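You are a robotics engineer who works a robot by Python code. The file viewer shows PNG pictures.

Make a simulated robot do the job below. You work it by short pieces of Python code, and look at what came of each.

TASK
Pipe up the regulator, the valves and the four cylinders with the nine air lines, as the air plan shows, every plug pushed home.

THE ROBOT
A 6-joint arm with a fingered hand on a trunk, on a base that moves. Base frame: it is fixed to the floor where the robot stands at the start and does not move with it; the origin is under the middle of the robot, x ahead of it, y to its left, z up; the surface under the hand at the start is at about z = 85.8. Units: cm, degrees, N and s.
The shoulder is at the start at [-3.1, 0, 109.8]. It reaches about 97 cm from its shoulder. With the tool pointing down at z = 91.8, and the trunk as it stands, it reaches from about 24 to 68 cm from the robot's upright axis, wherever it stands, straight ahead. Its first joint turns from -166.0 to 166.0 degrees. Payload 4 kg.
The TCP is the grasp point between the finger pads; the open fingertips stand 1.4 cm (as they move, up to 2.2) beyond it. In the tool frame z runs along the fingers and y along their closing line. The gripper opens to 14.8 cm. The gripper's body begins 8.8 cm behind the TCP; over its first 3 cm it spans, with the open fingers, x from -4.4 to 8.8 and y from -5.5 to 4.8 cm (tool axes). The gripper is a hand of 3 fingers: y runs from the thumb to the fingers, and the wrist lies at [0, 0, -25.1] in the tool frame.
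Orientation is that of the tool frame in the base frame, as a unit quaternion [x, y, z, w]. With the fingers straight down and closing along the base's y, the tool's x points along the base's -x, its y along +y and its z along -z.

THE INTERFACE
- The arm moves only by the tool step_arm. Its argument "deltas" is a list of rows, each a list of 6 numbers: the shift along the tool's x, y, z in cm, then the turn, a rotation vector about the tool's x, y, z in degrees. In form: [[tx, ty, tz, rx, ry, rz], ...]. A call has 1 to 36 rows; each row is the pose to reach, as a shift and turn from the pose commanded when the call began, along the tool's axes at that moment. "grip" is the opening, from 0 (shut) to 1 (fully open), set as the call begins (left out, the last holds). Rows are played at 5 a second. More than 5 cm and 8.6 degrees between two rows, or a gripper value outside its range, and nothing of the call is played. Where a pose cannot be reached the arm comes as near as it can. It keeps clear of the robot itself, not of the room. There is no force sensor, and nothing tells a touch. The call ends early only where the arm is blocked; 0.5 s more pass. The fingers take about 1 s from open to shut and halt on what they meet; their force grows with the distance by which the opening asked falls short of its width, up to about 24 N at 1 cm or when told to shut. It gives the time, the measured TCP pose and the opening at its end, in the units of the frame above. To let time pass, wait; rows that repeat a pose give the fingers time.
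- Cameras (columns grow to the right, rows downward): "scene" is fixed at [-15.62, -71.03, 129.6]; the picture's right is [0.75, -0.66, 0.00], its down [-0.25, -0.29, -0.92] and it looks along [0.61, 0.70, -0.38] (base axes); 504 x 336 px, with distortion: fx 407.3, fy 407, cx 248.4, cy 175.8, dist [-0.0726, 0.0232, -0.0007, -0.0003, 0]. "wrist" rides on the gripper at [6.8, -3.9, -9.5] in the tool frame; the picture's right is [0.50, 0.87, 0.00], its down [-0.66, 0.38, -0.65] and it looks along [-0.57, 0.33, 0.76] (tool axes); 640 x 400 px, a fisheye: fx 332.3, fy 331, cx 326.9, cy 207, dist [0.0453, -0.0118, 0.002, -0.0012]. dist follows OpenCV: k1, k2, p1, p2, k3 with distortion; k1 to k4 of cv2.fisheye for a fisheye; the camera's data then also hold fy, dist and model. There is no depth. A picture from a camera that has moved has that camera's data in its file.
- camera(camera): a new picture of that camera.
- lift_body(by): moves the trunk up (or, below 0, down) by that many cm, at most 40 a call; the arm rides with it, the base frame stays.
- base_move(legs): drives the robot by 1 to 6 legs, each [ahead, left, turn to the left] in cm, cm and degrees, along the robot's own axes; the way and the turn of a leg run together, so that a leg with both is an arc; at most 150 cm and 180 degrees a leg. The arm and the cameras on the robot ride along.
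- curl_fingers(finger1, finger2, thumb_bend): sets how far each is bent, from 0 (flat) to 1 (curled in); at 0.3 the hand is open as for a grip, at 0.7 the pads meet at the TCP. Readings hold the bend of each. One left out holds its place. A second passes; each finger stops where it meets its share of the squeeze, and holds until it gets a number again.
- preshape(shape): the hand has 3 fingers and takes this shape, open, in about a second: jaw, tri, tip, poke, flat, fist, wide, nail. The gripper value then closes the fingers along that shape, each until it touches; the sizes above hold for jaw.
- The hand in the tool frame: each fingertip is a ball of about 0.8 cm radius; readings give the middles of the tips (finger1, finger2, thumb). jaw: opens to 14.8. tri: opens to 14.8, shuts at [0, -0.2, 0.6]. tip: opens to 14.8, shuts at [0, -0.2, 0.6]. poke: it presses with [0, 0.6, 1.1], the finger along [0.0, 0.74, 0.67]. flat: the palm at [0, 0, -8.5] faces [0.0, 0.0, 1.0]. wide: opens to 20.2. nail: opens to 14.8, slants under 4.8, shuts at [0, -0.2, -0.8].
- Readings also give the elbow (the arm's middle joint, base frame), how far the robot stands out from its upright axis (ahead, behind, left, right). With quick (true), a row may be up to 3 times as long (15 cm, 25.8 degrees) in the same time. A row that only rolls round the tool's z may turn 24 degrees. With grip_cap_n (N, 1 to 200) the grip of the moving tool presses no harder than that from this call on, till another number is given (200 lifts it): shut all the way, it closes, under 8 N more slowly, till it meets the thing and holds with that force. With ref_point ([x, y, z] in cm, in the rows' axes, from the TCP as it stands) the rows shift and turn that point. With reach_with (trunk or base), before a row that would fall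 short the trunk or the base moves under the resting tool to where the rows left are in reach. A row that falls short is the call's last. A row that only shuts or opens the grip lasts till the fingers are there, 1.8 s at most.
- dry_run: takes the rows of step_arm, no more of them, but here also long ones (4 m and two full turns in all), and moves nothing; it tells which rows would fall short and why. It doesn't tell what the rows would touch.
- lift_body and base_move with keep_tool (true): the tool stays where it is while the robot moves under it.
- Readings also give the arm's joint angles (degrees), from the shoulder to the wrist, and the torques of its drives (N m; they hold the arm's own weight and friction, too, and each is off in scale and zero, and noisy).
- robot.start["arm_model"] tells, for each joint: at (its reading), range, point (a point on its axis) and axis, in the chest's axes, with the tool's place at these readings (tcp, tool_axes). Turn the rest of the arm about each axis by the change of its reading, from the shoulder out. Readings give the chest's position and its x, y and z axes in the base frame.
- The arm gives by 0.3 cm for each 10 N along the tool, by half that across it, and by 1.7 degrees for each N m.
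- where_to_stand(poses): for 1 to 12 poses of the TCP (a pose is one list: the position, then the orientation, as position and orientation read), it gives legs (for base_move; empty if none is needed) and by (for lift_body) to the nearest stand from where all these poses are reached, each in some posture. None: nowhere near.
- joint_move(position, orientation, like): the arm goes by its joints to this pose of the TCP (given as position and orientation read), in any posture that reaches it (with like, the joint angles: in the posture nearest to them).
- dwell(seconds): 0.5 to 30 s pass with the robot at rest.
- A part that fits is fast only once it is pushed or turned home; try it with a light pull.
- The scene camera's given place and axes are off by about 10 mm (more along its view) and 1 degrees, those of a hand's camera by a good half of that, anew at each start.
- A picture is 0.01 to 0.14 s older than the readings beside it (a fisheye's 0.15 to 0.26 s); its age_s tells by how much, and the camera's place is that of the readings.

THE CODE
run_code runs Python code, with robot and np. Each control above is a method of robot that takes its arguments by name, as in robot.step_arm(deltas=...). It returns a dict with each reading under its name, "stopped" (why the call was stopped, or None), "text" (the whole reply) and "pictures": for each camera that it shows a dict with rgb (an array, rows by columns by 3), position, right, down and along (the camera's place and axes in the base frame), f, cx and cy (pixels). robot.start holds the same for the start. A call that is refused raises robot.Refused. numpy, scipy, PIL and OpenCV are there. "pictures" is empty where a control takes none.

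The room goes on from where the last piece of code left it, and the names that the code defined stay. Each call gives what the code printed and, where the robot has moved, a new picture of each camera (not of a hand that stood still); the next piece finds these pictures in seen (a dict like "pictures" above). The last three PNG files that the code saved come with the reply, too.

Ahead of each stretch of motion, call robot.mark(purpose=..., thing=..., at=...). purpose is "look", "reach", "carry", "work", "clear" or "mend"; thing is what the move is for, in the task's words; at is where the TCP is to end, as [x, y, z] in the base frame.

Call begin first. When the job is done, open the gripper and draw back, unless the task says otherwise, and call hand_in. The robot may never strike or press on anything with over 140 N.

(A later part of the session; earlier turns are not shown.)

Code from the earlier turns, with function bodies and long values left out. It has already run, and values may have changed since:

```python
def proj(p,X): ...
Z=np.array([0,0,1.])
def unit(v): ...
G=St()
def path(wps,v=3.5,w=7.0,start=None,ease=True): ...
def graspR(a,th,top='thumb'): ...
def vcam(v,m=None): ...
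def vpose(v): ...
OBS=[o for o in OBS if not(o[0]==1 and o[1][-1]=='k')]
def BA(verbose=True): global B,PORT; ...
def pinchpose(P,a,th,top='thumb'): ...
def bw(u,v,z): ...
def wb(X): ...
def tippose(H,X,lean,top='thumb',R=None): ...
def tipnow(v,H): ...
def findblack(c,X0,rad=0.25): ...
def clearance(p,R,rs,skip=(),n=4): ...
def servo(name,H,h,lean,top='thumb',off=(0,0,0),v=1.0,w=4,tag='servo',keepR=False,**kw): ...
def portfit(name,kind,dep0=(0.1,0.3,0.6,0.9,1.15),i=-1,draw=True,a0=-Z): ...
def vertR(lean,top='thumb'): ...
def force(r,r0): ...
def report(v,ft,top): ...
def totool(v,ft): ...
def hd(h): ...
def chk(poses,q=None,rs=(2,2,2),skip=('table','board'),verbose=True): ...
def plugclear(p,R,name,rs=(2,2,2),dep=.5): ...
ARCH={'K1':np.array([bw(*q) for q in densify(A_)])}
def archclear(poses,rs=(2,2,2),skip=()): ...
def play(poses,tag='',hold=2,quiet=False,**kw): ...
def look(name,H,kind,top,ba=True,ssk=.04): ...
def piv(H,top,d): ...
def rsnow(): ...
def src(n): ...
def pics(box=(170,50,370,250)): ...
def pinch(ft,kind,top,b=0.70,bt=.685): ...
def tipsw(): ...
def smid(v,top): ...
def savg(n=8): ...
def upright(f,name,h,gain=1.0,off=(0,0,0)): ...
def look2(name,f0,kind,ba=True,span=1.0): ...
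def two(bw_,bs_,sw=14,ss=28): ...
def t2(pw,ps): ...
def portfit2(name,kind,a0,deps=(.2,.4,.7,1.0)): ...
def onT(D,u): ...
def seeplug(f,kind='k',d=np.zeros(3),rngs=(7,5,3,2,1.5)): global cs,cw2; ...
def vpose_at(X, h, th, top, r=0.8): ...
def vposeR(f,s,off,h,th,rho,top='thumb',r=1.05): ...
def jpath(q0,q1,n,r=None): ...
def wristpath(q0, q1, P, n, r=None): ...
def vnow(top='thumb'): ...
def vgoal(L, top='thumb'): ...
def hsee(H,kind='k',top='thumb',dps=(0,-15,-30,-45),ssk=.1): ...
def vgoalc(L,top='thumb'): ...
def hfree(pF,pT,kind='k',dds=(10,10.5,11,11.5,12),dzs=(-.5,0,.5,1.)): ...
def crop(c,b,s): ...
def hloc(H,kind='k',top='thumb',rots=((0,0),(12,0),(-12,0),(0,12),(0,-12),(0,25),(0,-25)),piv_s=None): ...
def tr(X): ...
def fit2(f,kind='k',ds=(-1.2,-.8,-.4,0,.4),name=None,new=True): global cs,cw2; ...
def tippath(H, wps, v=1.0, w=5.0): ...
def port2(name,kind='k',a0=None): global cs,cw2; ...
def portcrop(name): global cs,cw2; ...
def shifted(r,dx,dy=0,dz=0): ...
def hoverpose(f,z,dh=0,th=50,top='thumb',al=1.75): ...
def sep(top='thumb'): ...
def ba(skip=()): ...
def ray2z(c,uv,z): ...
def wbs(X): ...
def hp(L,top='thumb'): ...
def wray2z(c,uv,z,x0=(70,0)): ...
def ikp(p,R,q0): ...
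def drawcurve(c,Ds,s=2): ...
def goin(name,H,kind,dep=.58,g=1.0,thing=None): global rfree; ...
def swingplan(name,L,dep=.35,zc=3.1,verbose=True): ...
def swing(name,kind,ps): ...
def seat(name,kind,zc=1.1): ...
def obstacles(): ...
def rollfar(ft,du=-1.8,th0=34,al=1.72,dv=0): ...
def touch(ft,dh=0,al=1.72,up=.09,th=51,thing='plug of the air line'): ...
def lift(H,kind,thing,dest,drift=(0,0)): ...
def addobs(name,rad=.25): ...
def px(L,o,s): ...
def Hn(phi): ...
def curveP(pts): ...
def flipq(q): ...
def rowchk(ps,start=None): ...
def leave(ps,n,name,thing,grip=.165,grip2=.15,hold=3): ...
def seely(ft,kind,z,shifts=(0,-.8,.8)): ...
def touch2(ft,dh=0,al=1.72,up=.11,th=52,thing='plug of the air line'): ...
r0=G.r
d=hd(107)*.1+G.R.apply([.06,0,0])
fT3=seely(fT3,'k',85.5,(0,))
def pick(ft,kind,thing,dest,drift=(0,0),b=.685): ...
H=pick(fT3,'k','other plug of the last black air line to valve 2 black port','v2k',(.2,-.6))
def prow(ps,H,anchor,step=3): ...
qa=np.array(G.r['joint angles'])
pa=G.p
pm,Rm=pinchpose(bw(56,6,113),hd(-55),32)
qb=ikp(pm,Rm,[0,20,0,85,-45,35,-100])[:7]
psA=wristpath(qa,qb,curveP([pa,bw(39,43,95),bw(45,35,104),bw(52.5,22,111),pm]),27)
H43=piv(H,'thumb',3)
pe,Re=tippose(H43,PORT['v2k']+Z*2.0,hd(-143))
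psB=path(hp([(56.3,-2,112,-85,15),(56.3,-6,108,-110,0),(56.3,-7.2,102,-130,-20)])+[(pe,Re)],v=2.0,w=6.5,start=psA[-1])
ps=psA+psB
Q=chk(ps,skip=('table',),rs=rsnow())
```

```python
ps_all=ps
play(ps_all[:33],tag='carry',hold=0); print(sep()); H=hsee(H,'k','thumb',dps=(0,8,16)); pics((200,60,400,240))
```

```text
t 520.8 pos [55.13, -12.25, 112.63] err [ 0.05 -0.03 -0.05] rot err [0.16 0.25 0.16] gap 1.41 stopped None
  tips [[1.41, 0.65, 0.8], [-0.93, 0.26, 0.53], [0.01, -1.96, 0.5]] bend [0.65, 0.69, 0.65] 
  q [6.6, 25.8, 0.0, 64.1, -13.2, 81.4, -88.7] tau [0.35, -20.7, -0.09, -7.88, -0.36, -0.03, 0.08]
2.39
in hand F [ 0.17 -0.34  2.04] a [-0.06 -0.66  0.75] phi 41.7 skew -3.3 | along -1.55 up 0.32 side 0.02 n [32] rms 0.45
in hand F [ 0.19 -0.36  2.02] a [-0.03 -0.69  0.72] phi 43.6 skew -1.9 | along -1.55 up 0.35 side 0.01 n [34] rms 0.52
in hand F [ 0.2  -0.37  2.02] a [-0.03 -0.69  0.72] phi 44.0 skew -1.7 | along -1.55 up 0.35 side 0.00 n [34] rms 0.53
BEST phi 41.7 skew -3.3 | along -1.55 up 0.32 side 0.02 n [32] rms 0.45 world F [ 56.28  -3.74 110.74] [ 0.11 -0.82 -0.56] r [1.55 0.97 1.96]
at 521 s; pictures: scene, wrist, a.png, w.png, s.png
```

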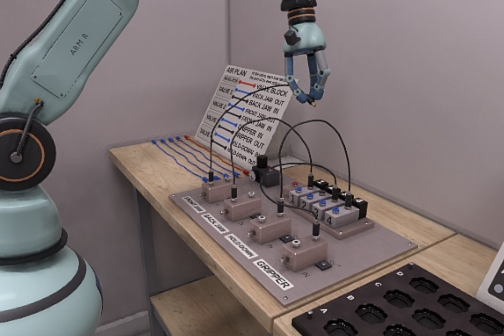

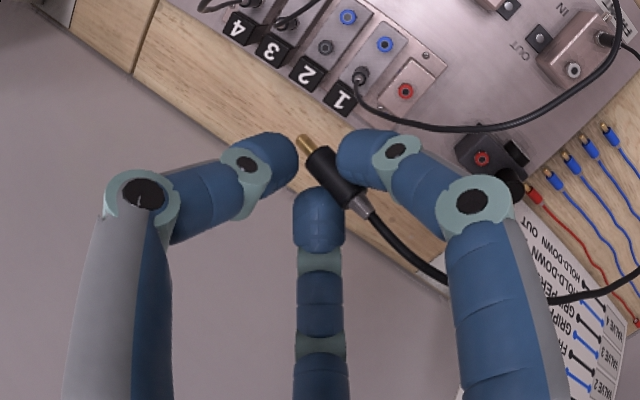

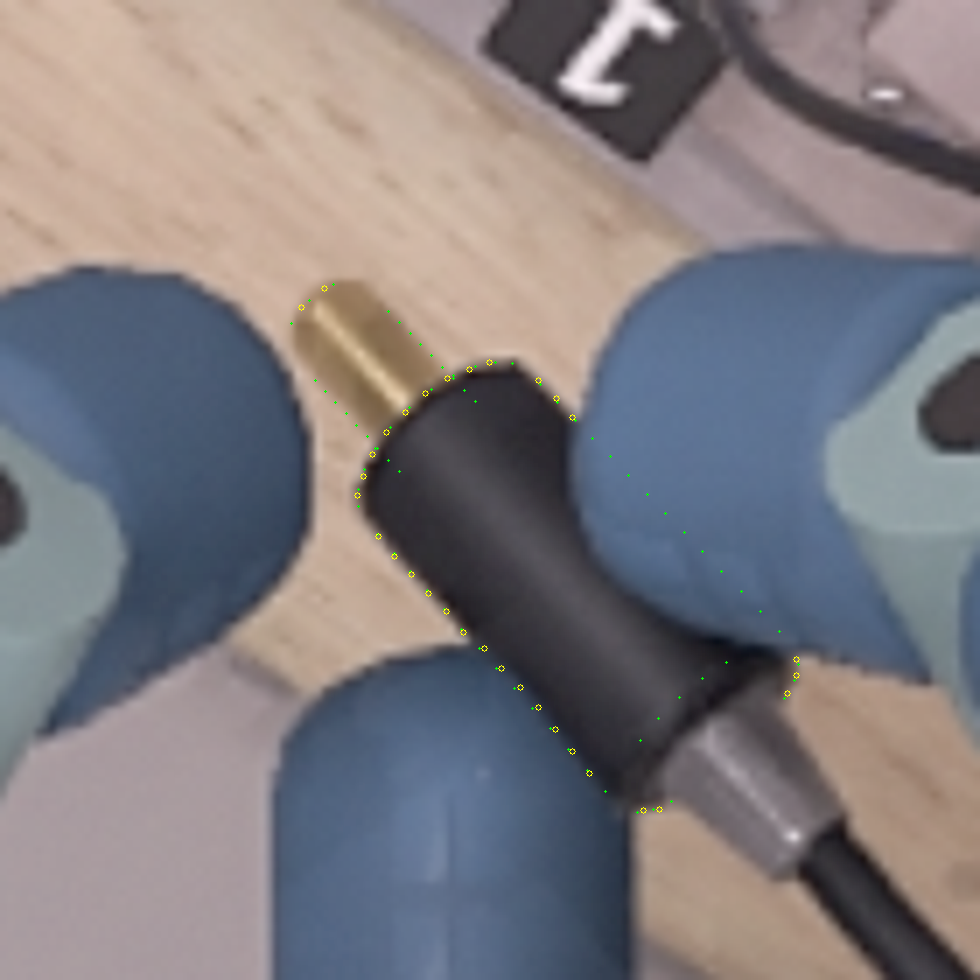

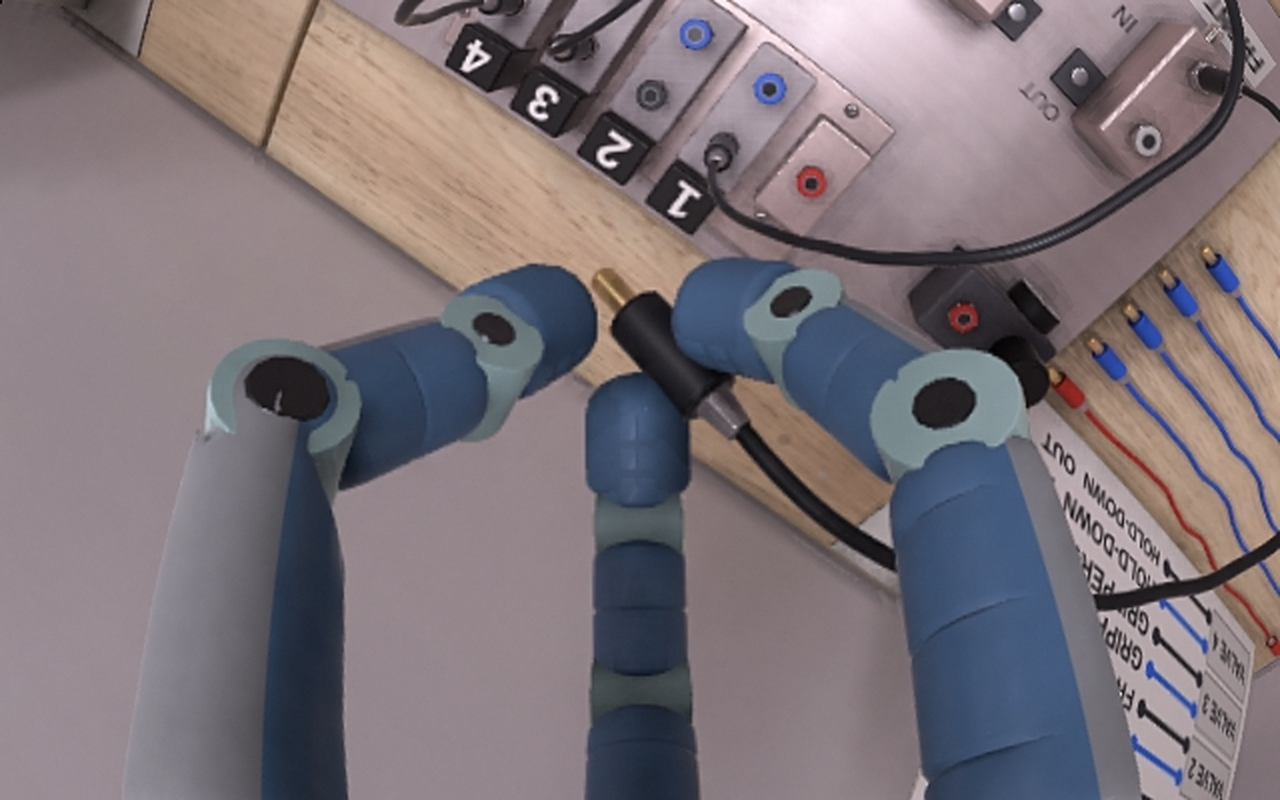

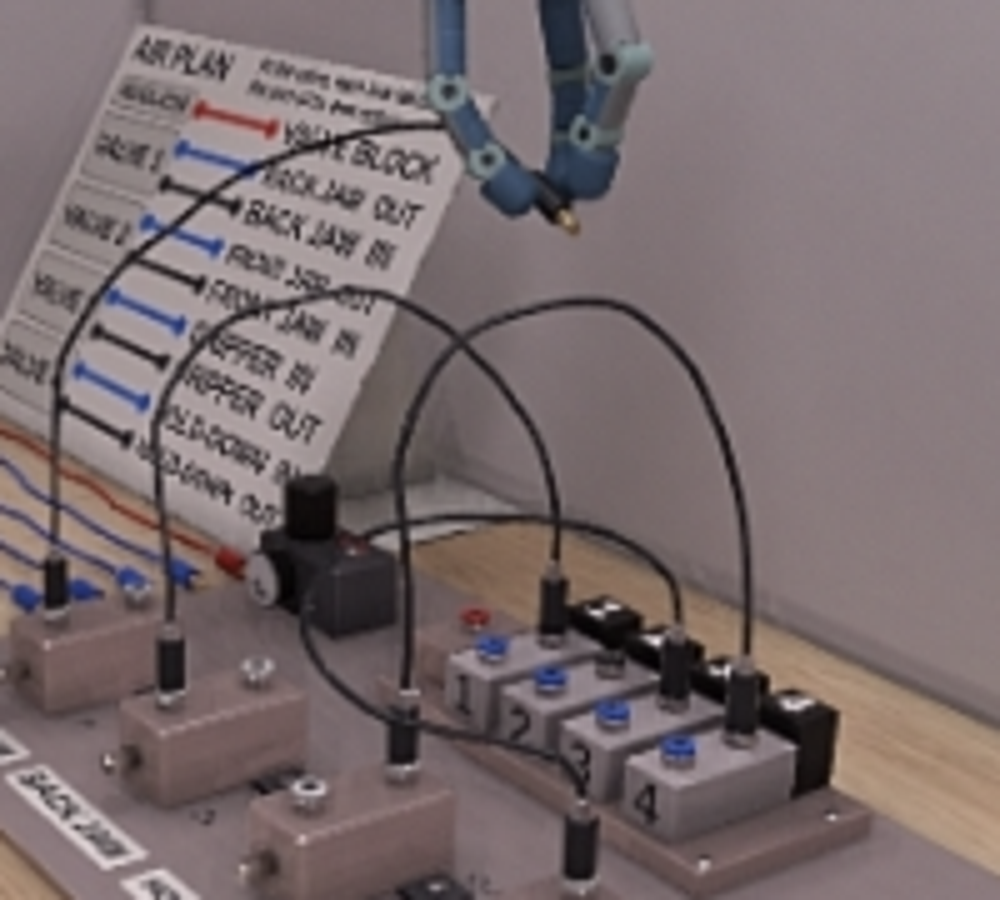

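```python
H46=piv(H,'thumb',4); pe,Re=tippose(H46,PORT['v2k']+Z*1.6,hd(-145))
ps=path(hp([(56.2,-5.8,108,-110,0),(56.2,-7,102,-132,-21)])+[(pe,Re)],v=2.0,w=7)
Q=chk(ps,skip=('table',),rs=rsnow()); prow(ps,H46,'FJin',2)
play(ps,tag='hover',hold=1); print(sep()); H=hsee(H,'k','thumb',dps=(0,6,12)); H=look('v2k',H,'k','thumb'); pics((200,80,400,260))
```

```text
rows 14 end q [  34.   29.    0.  105.   77.   46. -121.] min margin [130.  89.  99.  42.  87.  34.  51.] min q6 45 max step 13 err 0.02 clear ((1.49, 'th.2', 'P_v3k'), 13)
0 tip [ 56.2  -5.4 109.8] head -86 pitch -32 | anchor dist 28.4 az -35 plug (7.2, 'K1') (6.1, 'f1.2', 'K1')
2 tip [ 55.7  -7.  107.7] head -97 pitch -39 | anchor dist 28.4 az -39 plug (5.9, 'K4') (3.7, 'th.1', 'K4')
4 tip [ 55.3  -7.8 105.4] head -108 pitch -46 | anchor dist 28.1 az -41 plug (5.7, 'K4') (1.3, 'th.1', 'K4')
6 tip [ 55.2  -7.8 102.6] head -115 pitch -55 | anchor dist 27.4 az -42 plug (5.0, 'K3') (-1.2, 'th.0', 'K4')
8 tip [55.3 -7.7 99.6] head -124 pitch -64 | anchor dist 26.8 az -43 plug (3.2, 'K3') (-0.5, 'th.0', 'K4')
10 tip [55.8 -7.9 96.5] head -128 pitch -75 | anchor dist 26.6 az -44 plug (3.5, 'K3') (-2.2, 'body', 'K4')
12 tip [56.7 -8.2 93.3] head -131 pitch -87 | anchor dist 26.9 az -45 plug (3.5, 'K3') (-1.7, 'cam', 'K4')
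13 tip [56.9 -8.3 92.5] head 7 pitch -90 | anchor dist 27.1 az -45 plug (3.5, 'K3') (-1.6, 'cam', 'K4')
t 524.1 pos [53.97, -18.68, 95.32] err [ 0.09 -0.24 -0.06] rot err [-0.01  0.17 -0.08] gap 1.3 stopped None
  tips [[1.41, 0.65, 0.8], [-0.93, 0.26, 0.53], [0.02, -1.82, 0.63]] bend [0.65, 0.69, 0.65] 
  q [34.3, 29.5, 0.0, 104.6, 77.1, 46.2, -121.2] tau [1.62, -19.84, -0.38, -5.49, 0.4, 0.18, 0.05]
2.39
in hand F [ 0.18 -0.35  2.02] a [-0.05 -0.69  0.72] phi 44.0 skew -2.9 | along -1.54 up 0.36 side 0.02 n [42] rms 0.48
in hand F [ 0.18 -0.35  2.02] a [-0.05 -0.7   0.72] phi 44.2 skew -2.7 | along -1.54 up 0.37 side 0.02 n [42] rms 0.48
in hand F [ 0.18 -0.36  2.02] a [-0.05 -0.7   0.71] phi 44.5 skew -2.6 | along -1.54 up 0.37 side 0.01 n [41] rms 0.50
BEST phi 44.0 skew -2.9 | along -1.54 up 0.36 side 0.02 n [42] rms 0.48 world F [57.04 -8.44 93.65] [ 0.02  0.01 -1.  ] r [1.55 0.97 1.82]
in hand F [ 0.18 -0.35  2.02] a [-0.05 -0.69  0.72] phi 44.0 skew -2.9 | along -1.54 up 0.36 side 0.02 n [42] rms 0.48
tip-port (u,v,z) [ 0.22 -0.14  1.49] axis [ 0.02  0.01 -1.  ] tilt 1.5
at 524 s; pictures: scene, wrist, a.png, w.png, s.png
```

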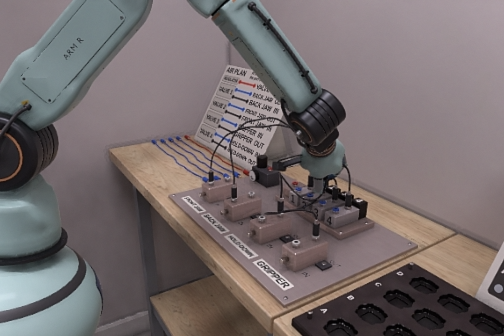

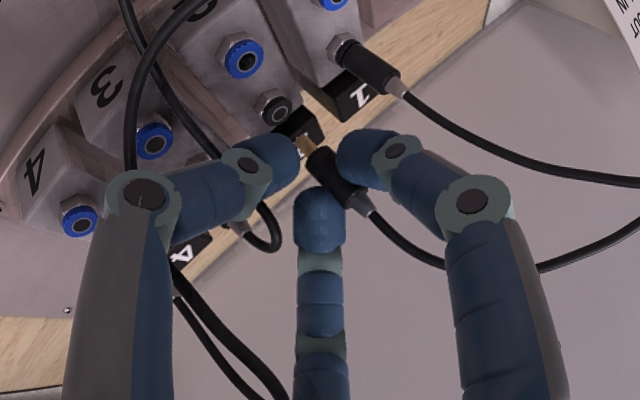

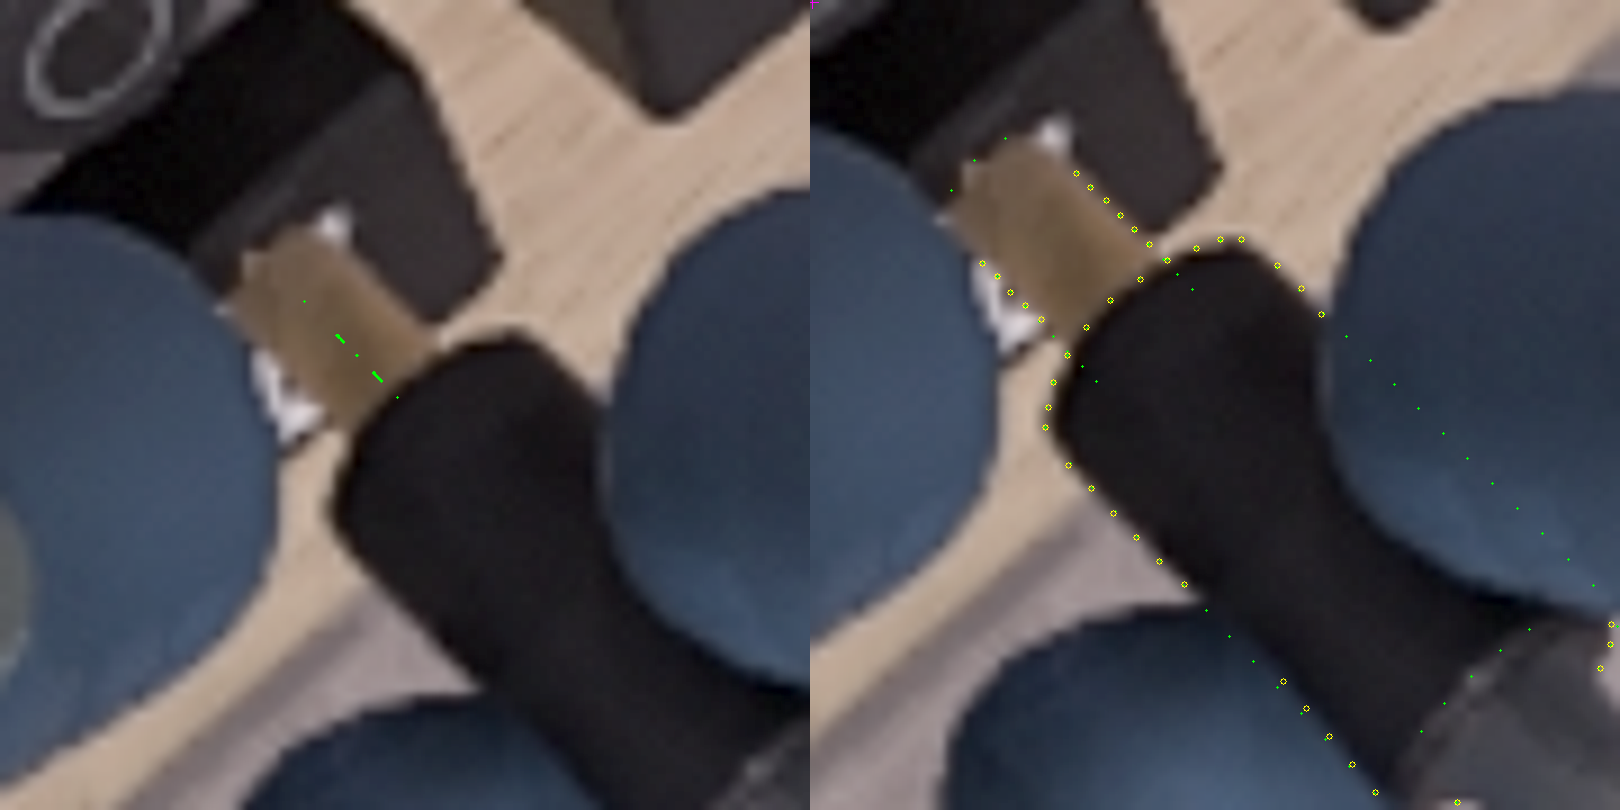

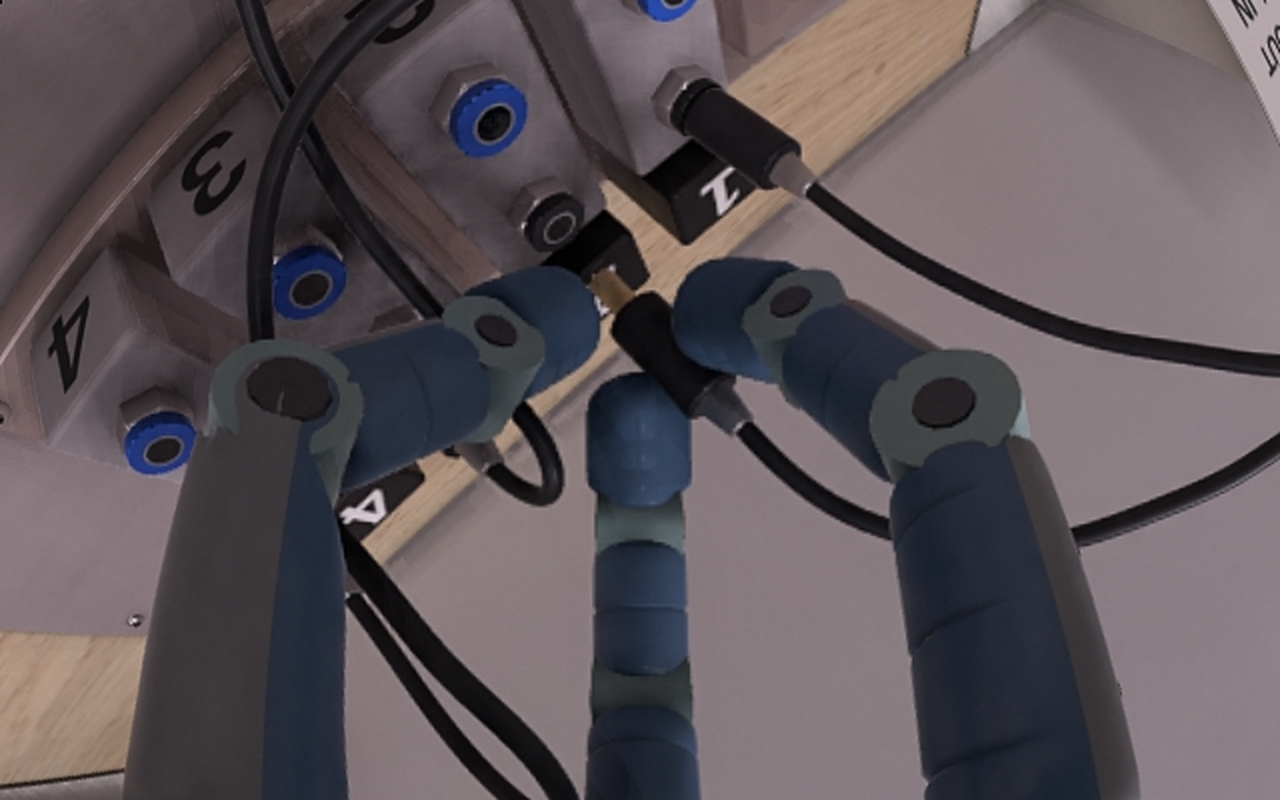

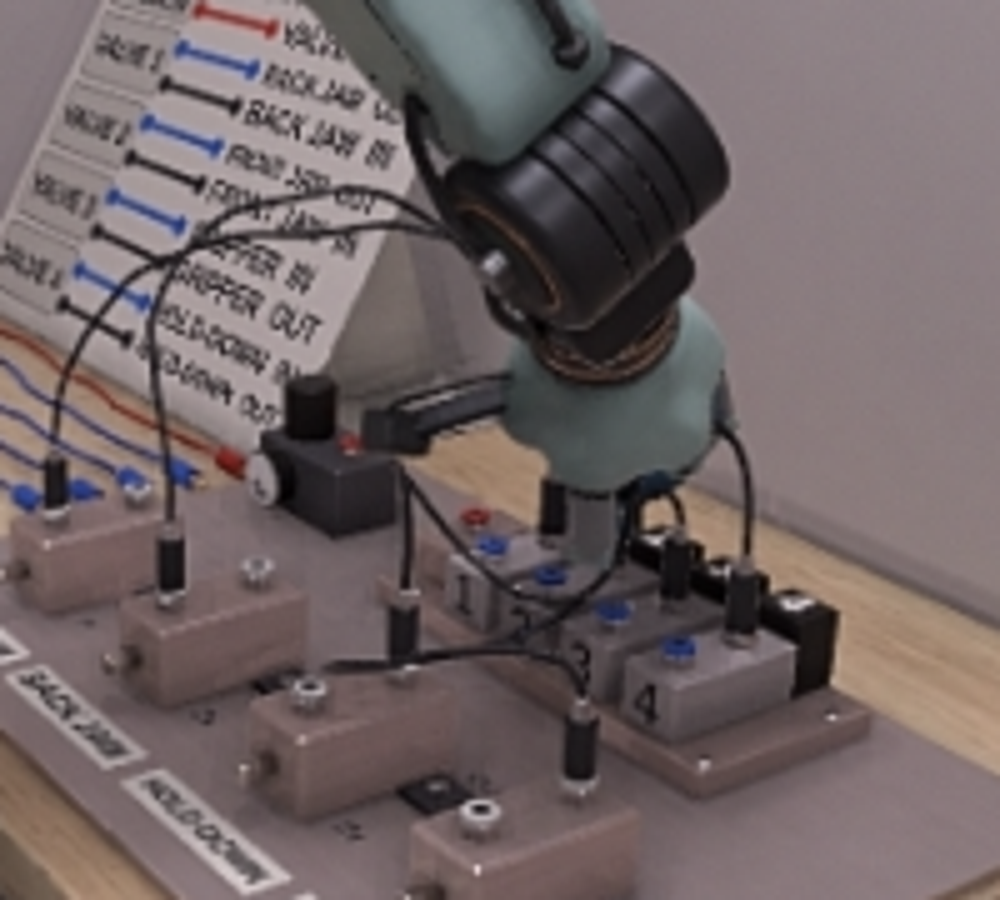

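```python
for L in (-140,-145,-150):
    p,R=tippose(H,PORT['v2k']-Z*.6,hd(L)); print(L,clearance(p,R,rsnow(),skip=('c_v2k',),n=3),clearance(p,R,(1.55,.97,1.3),skip=('c_v2k',),n=1))
servo('v2k',H,.35,hd(-146)); H=look('v2k',H,'k','thumb')
```

```text
-140 [(-0.26, 'th.1', 'c_v3b'), (0.57, 'th.1', 'V3'), (0.73, 'f2.1', 'P_v3k')] [(0.06, 'th.1', 'c_v3b')]
-145 [(-0.15, 'th.1', 'c_v3b'), (0.53, 'f2.1', 'P_v3k'), (0.57, 'th.1', 'V3')] [(0.18, 'th.1', 'c_v3b')]
-150 [(0.03, 'th.1', 'c_v3b'), (0.33, 'f2.1', 'P_v3k'), (0.5, 'th.2', 'c_v2b')] [(0.33, 'f2.1', 'P_v3k')]
t 525.0 pos [53.72, -18.33, 94.08] err [-0.03 -0.1  -0.18] rot err [0.14 0.43 0.06] gap 1.31 stopped None
  tips [[1.41, 0.65, 0.8], [-0.93, 0.26, 0.53], [0.02, -1.82, 0.63]] bend [0.65, 0.69, 0.65] 
  q [33.6, 30.0, 0.0, 104.8, 76.4, 44.6, -119.9] tau [1.89, -19.66, -0.27, -5.66, 0.28, 0.2, 0.09]
in hand F [ 0.12 -0.32  2.08] a [-0.07 -0.68  0.73] phi 42.9 skew -3.8 | along -1.57 up 0.40 side -0.01 n [34] rms 0.83
tip-port (u,v,z) [0.06 0.09 0.36] axis [ 0.02 -0.   -1.  ] tilt 1.1
at 525 s; pictures: scene, wrist, c.png, a.png
```

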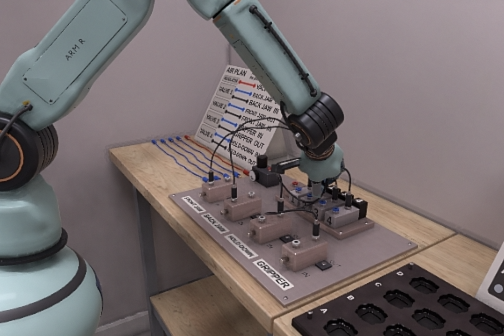

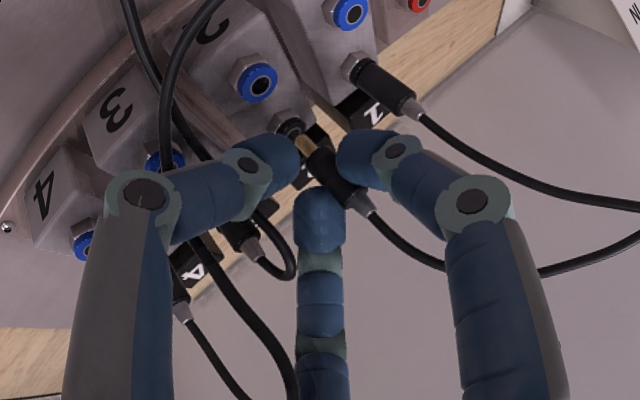

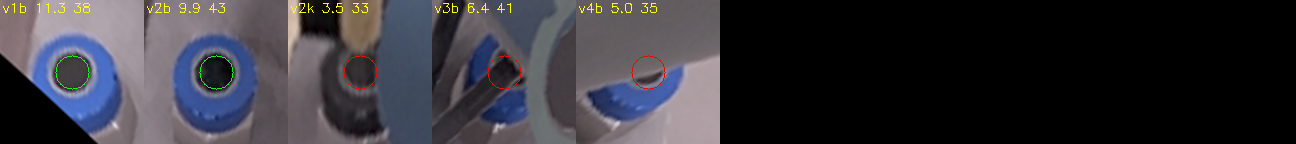

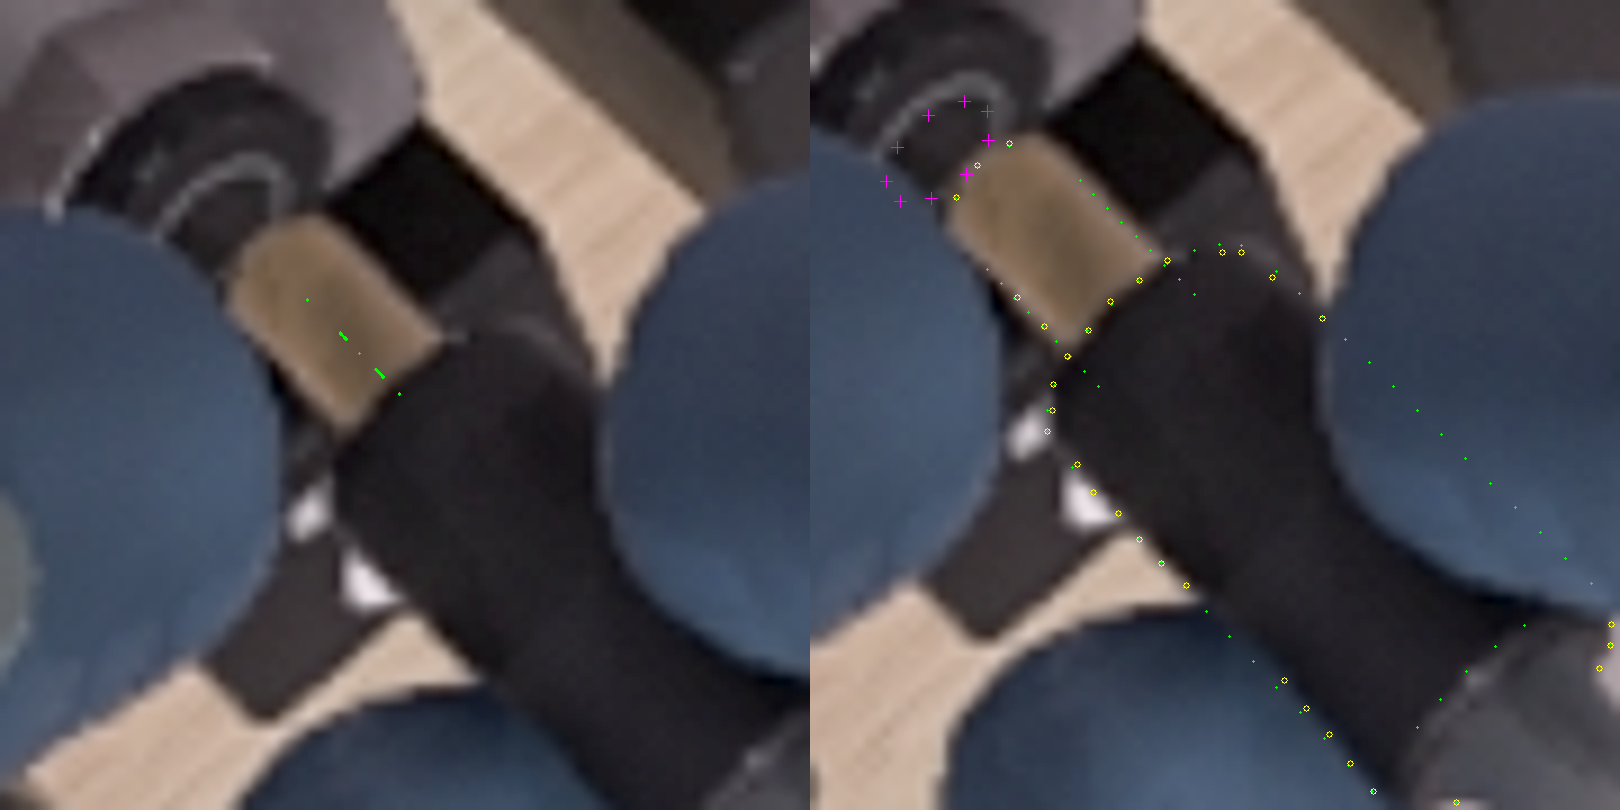

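```python
H=dict(H,F=np.array([.17,-.345,2.03]),a=unit([-.052,-.692,.72]))
c=vcam(G.views[-1]); X,uv,sc=findblack(c,PORT['v2k'],.25); print(wb(X-PORT['v2k']),uv-proj(c,PORT['v2k']),sc)
T,a=tipnow(G.views[-1],H); print('tip - seen bore',wb(T-X),'tip - model',wb(T-PORT['v2k']),'ray',wb(unit(X-c['position'])))
for i in sorted(set(o[0] for o in OBS if o[1]=='v2k'))[-12:]:
    o=[o for o in OBS if o[0]==i and o[1]=='v2k'][0]; print(i,np.round(o[2]-proj(vcam(G.views[i]),PORT['v2k']),2),end='; ')
for o in OBS:
    if o[0]==len(G.views)-1: print(o[1],o[2]-proj(c,PORT[o[1]]))
```

```text
[-0.09  0.05  0.  ] [ 0.18 -1.68] 3.4784062924765147
tip - seen bore [0.05 0.04 0.38] tip - model [-0.04  0.09  0.38] ray [ 0.83  0.09 -0.55]
168 [ 0.02 -0.03]; 169 [0.18 0.15]; 170 [0.54 0.65]; 175 [-0.02 -0.13]; 176 [0.08 0.05]; 183 [-0.15  0.04]; 187 [-0.08  0.06]; 195 [-0.3  -0.02]; 200 [ 0.11 -0.13]; 201 [-0.19  0.06]; 217 [0.4 0.1]; 257 [-0.08 -0.15]; v1b [ 0.06 -0.14]
v2b [-0.    0.07]
at 525 s; pictures: none, as the robot has not moved
```

```python
rfree=G.r; d=bw(-.01,-.09,0); p2=G.p+d-Z*(.38+.58+.1)
robot.mark(purpose='work',thing='enter the plug into valve 2 black port',at=p2.tolist())
play(path([(G.p+d-Z*.25,G.R),(p2,G.R)],v=.25,ease=False),tag='enter',hold=3)
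print(force(G.r,rfree),sep()); ba(['v2k']); f=portfit('v2k','k',dep0=(.05,.2,.35)); portcrop('v2k'); print(report(G.views[-1],totool(G.views[-1],f),'thumb'))
```

```text
t 526.7 pos [53.57, -18.47, 93.29] err [-0.15 -0.15  0.09] rot err [0.08 0.12 0.19] gap 1.44 stopped None
  tips [[1.41, 0.71, 0.8], [-0.77, 0.56, 0.51], [0.02, -1.82, 0.63]] bend [0.65, 0.69, 0.65] 
  q [33.6, 30.9, 0.0, 105.1, 77.7, 44.4, -121.8] tau [1.84, -16.64, -0.14, -4.1, -0.04, -0.12, 0.08]
[-0.36 -0.54  4.52] 2.2
gap 0.83 axis [-0.46 -0.08 -0.88] tilt 27.9 at port [-0.    0.01] [29] rms 0.97 sd [0.03 0.01 0.01 0.01 0.03] | tool F [-0.1   0.01  2.3 ] [ 0.16 -0.92  0.35]
phi 69.1 skew 9.5 | along -1.09 up 1.31 side -0.60 n [29] rms 0.97
at 527 s; pictures: scene, wrist, a.png, b.png
```

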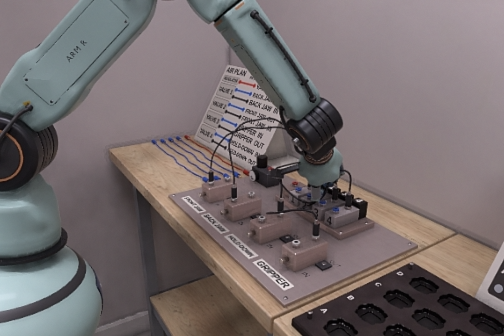

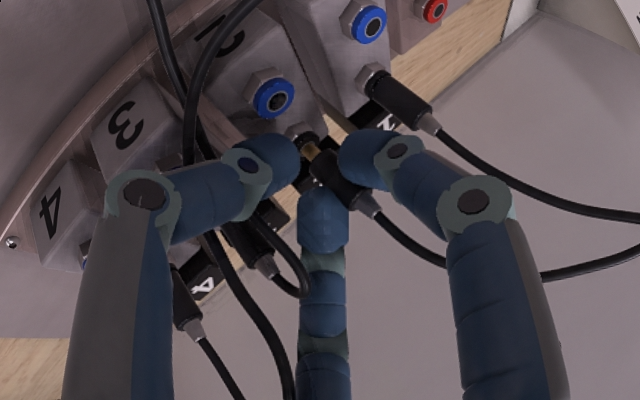

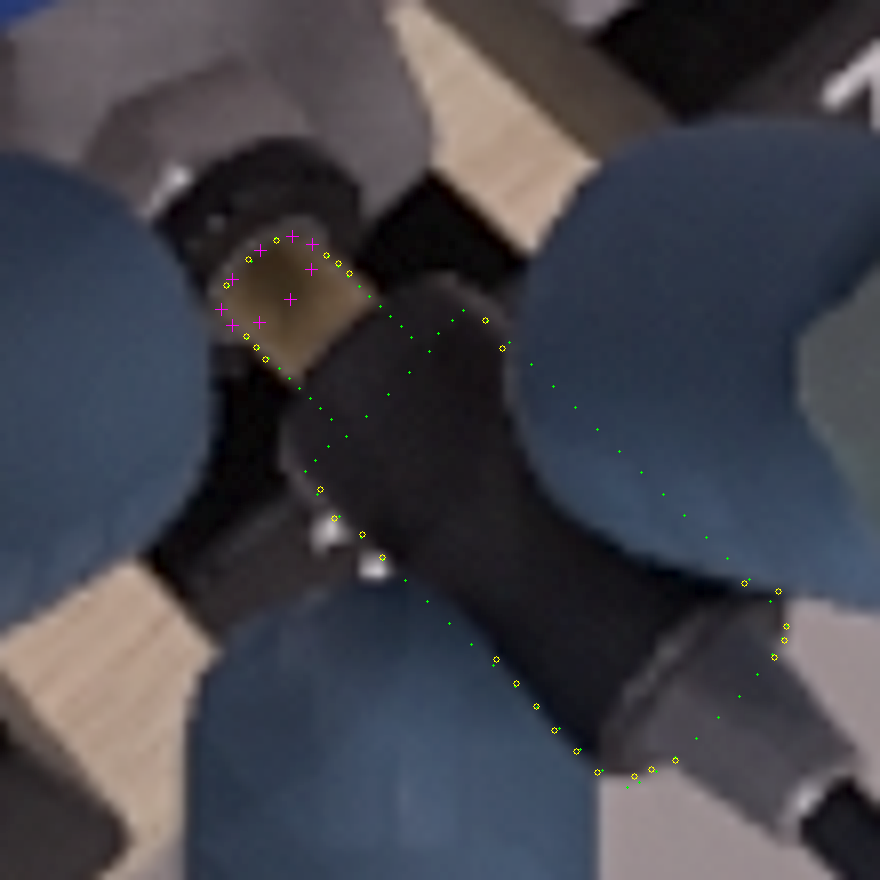

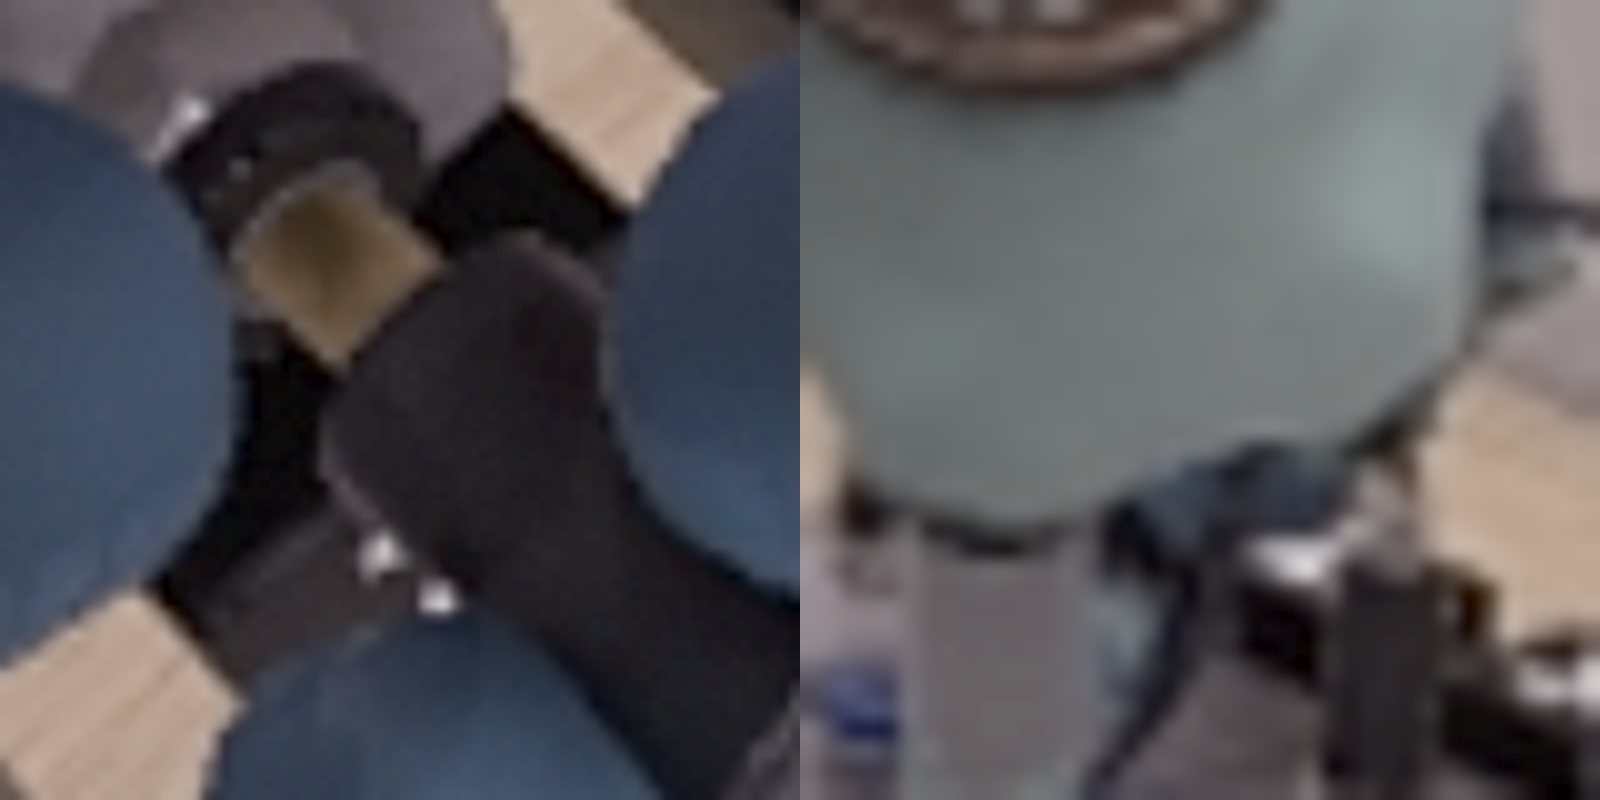

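```python
f=portfit('v2k','k',dep0=(.42,.5),a0=unit(bw(0,-.08,-1)))
P=PORT['v2k']; vw=G.views[-1]; p0,R0=vpose(vw); print(wb(p0-P))
def swing2(name,mids,L,zc=3.1,rs=(1.95,1.95,1.95),dep=.4):
    P=PORT[name]; p0,R0=vpose(G.views[-1])
    wps=[(P+bw(du,dv,z),graspR(hd(l),-th)) for du,dv,z,l,th in mids]+[(P+Z*zc,vertR(hd(L)))]
    ps=path(wps,v=1.0,w=6,start=(p0+Z*.15,R0)); al=[(p0+Z*.15,R0)]+ps
    return ps,min(plugclear(p,R,name,rs,dep)[0] for p,R in al),[clearance(p,R,rs,skip=('c_'+name,),n=1)[0] for p,R in al]
for mids in ([],[(0,0,3.0,-130,30)],[(0,0,3.1,-125,25)],[(0,0,3.2,-122,20)],[(0,.1,3.3,-135,20)]):
    ps,pc,cl=swing2('v2k',mids,-120); print(mids,pc,[c[0] for c in cl],min(cl))
```

```text
gap 0.82 axis [-0.01 -0.05 -1.  ] tilt 2.8 at port [0.01 0.  ] [23] rms 1.15 sd [0.03 0.01 0.02 0.01 0.03] | tool F [ 0.09 -0.17  2.03] [-0.09 -0.72  0.69]
[-0.91 -0.87  2.38]
[] 0.06 [0.02, 0.15, 0.35, 0.63, 0.96, 1.09, 0.97, 0.85, 0.78, 0.73, 0.71] (0.02, 'th.1', 'c_v3b')
[(0, 0, 3.0, -130, 30)] -0.07 [0.02, 0.25, 0.61, 0.86, 0.8, 0.76, 0.72, 0.7, 0.71, 0.7, 0.71] (0.02, 'th.1', 'c_v3b')
[(0, 0, 3.1, -125, 25)] 0.02 [0.02, 0.23, 0.55, 0.91, 0.89, 0.64, 0.6, 0.61, 0.68, 0.7, 0.71] (0.02, 'th.1', 'c_v3b')
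[(0, 0, 3.2, -122, 20)] 0.06 [0.02, 0.23, 0.55, 0.92, 0.93, 0.7, 0.51, 0.57, 0.67, 0.7, 0.71] (0.02, 'th.1', 'c_v3b')
[(0, 0.1, 3.3, -135, 20)] 0.05 [0.02, 0.34, 0.84, 0.82, 0.61, 0.5, 0.5, 0.54, 0.59, 0.66, 0.71] (0.02, 'th.1', 'c_v3b')
at 527 s; pictures: a.png
```

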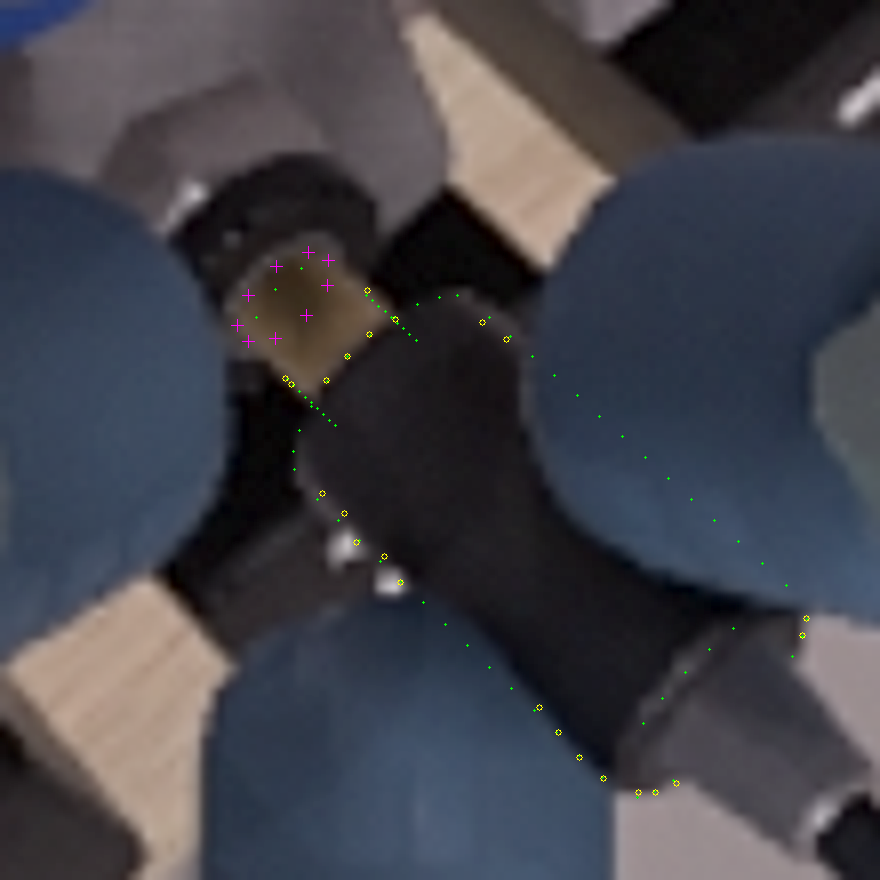

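```python
off=G.p-p0; off[2]=0; dR=G.R*R0.inv(); sx=R0.apply([.15,0,0])
pa=G.p+Z*.35+sx
ps=[(G.p+Z*.15,G.R),(pa,G.R),(pa,G.R)]+path([(P+Z*3.1+off*.5,dR*vertR(hd(-120)))],v=1.0,w=6,start=(pa,G.R))
f=swing('v2k','k',ps); pics((200,80,400,260))
```

```text
t 529.8 pos [54.81, -17.63, 93.86] err [ 0.06  0.01 -0.13] rot err [ 0.23  0.1  -0.2 ] gap 2.37 stopped None
  tips [[1.78, 1.1, 0.6], [-1.79, 1.02, 0.56], [0.0, -2.02, 0.6]] bend [0.63, 0.63, 0.64] 
  q [17.7, 36.1, 0.0, 77.0, 3.4, 58.4, -69.5] tau [1.12, -23.82, 0.07, -7.17, -0.2, -0.32, -0.03]
gap 0.68 axis [ 0.09 -0.08 -0.99] tilt 6.8 at port [ 0.   -0.01] [21] rms 0.90 sd [0.04 0.01 0.07 0.01 0.02] | tool F [ 0.14 -0.04  2.31] [-0.12 -0.03  0.99]
TCP-port [ 0.08 -0.01  2.98]
at 530 s; pictures: scene, wrist, b.png, w.png, s.png
```

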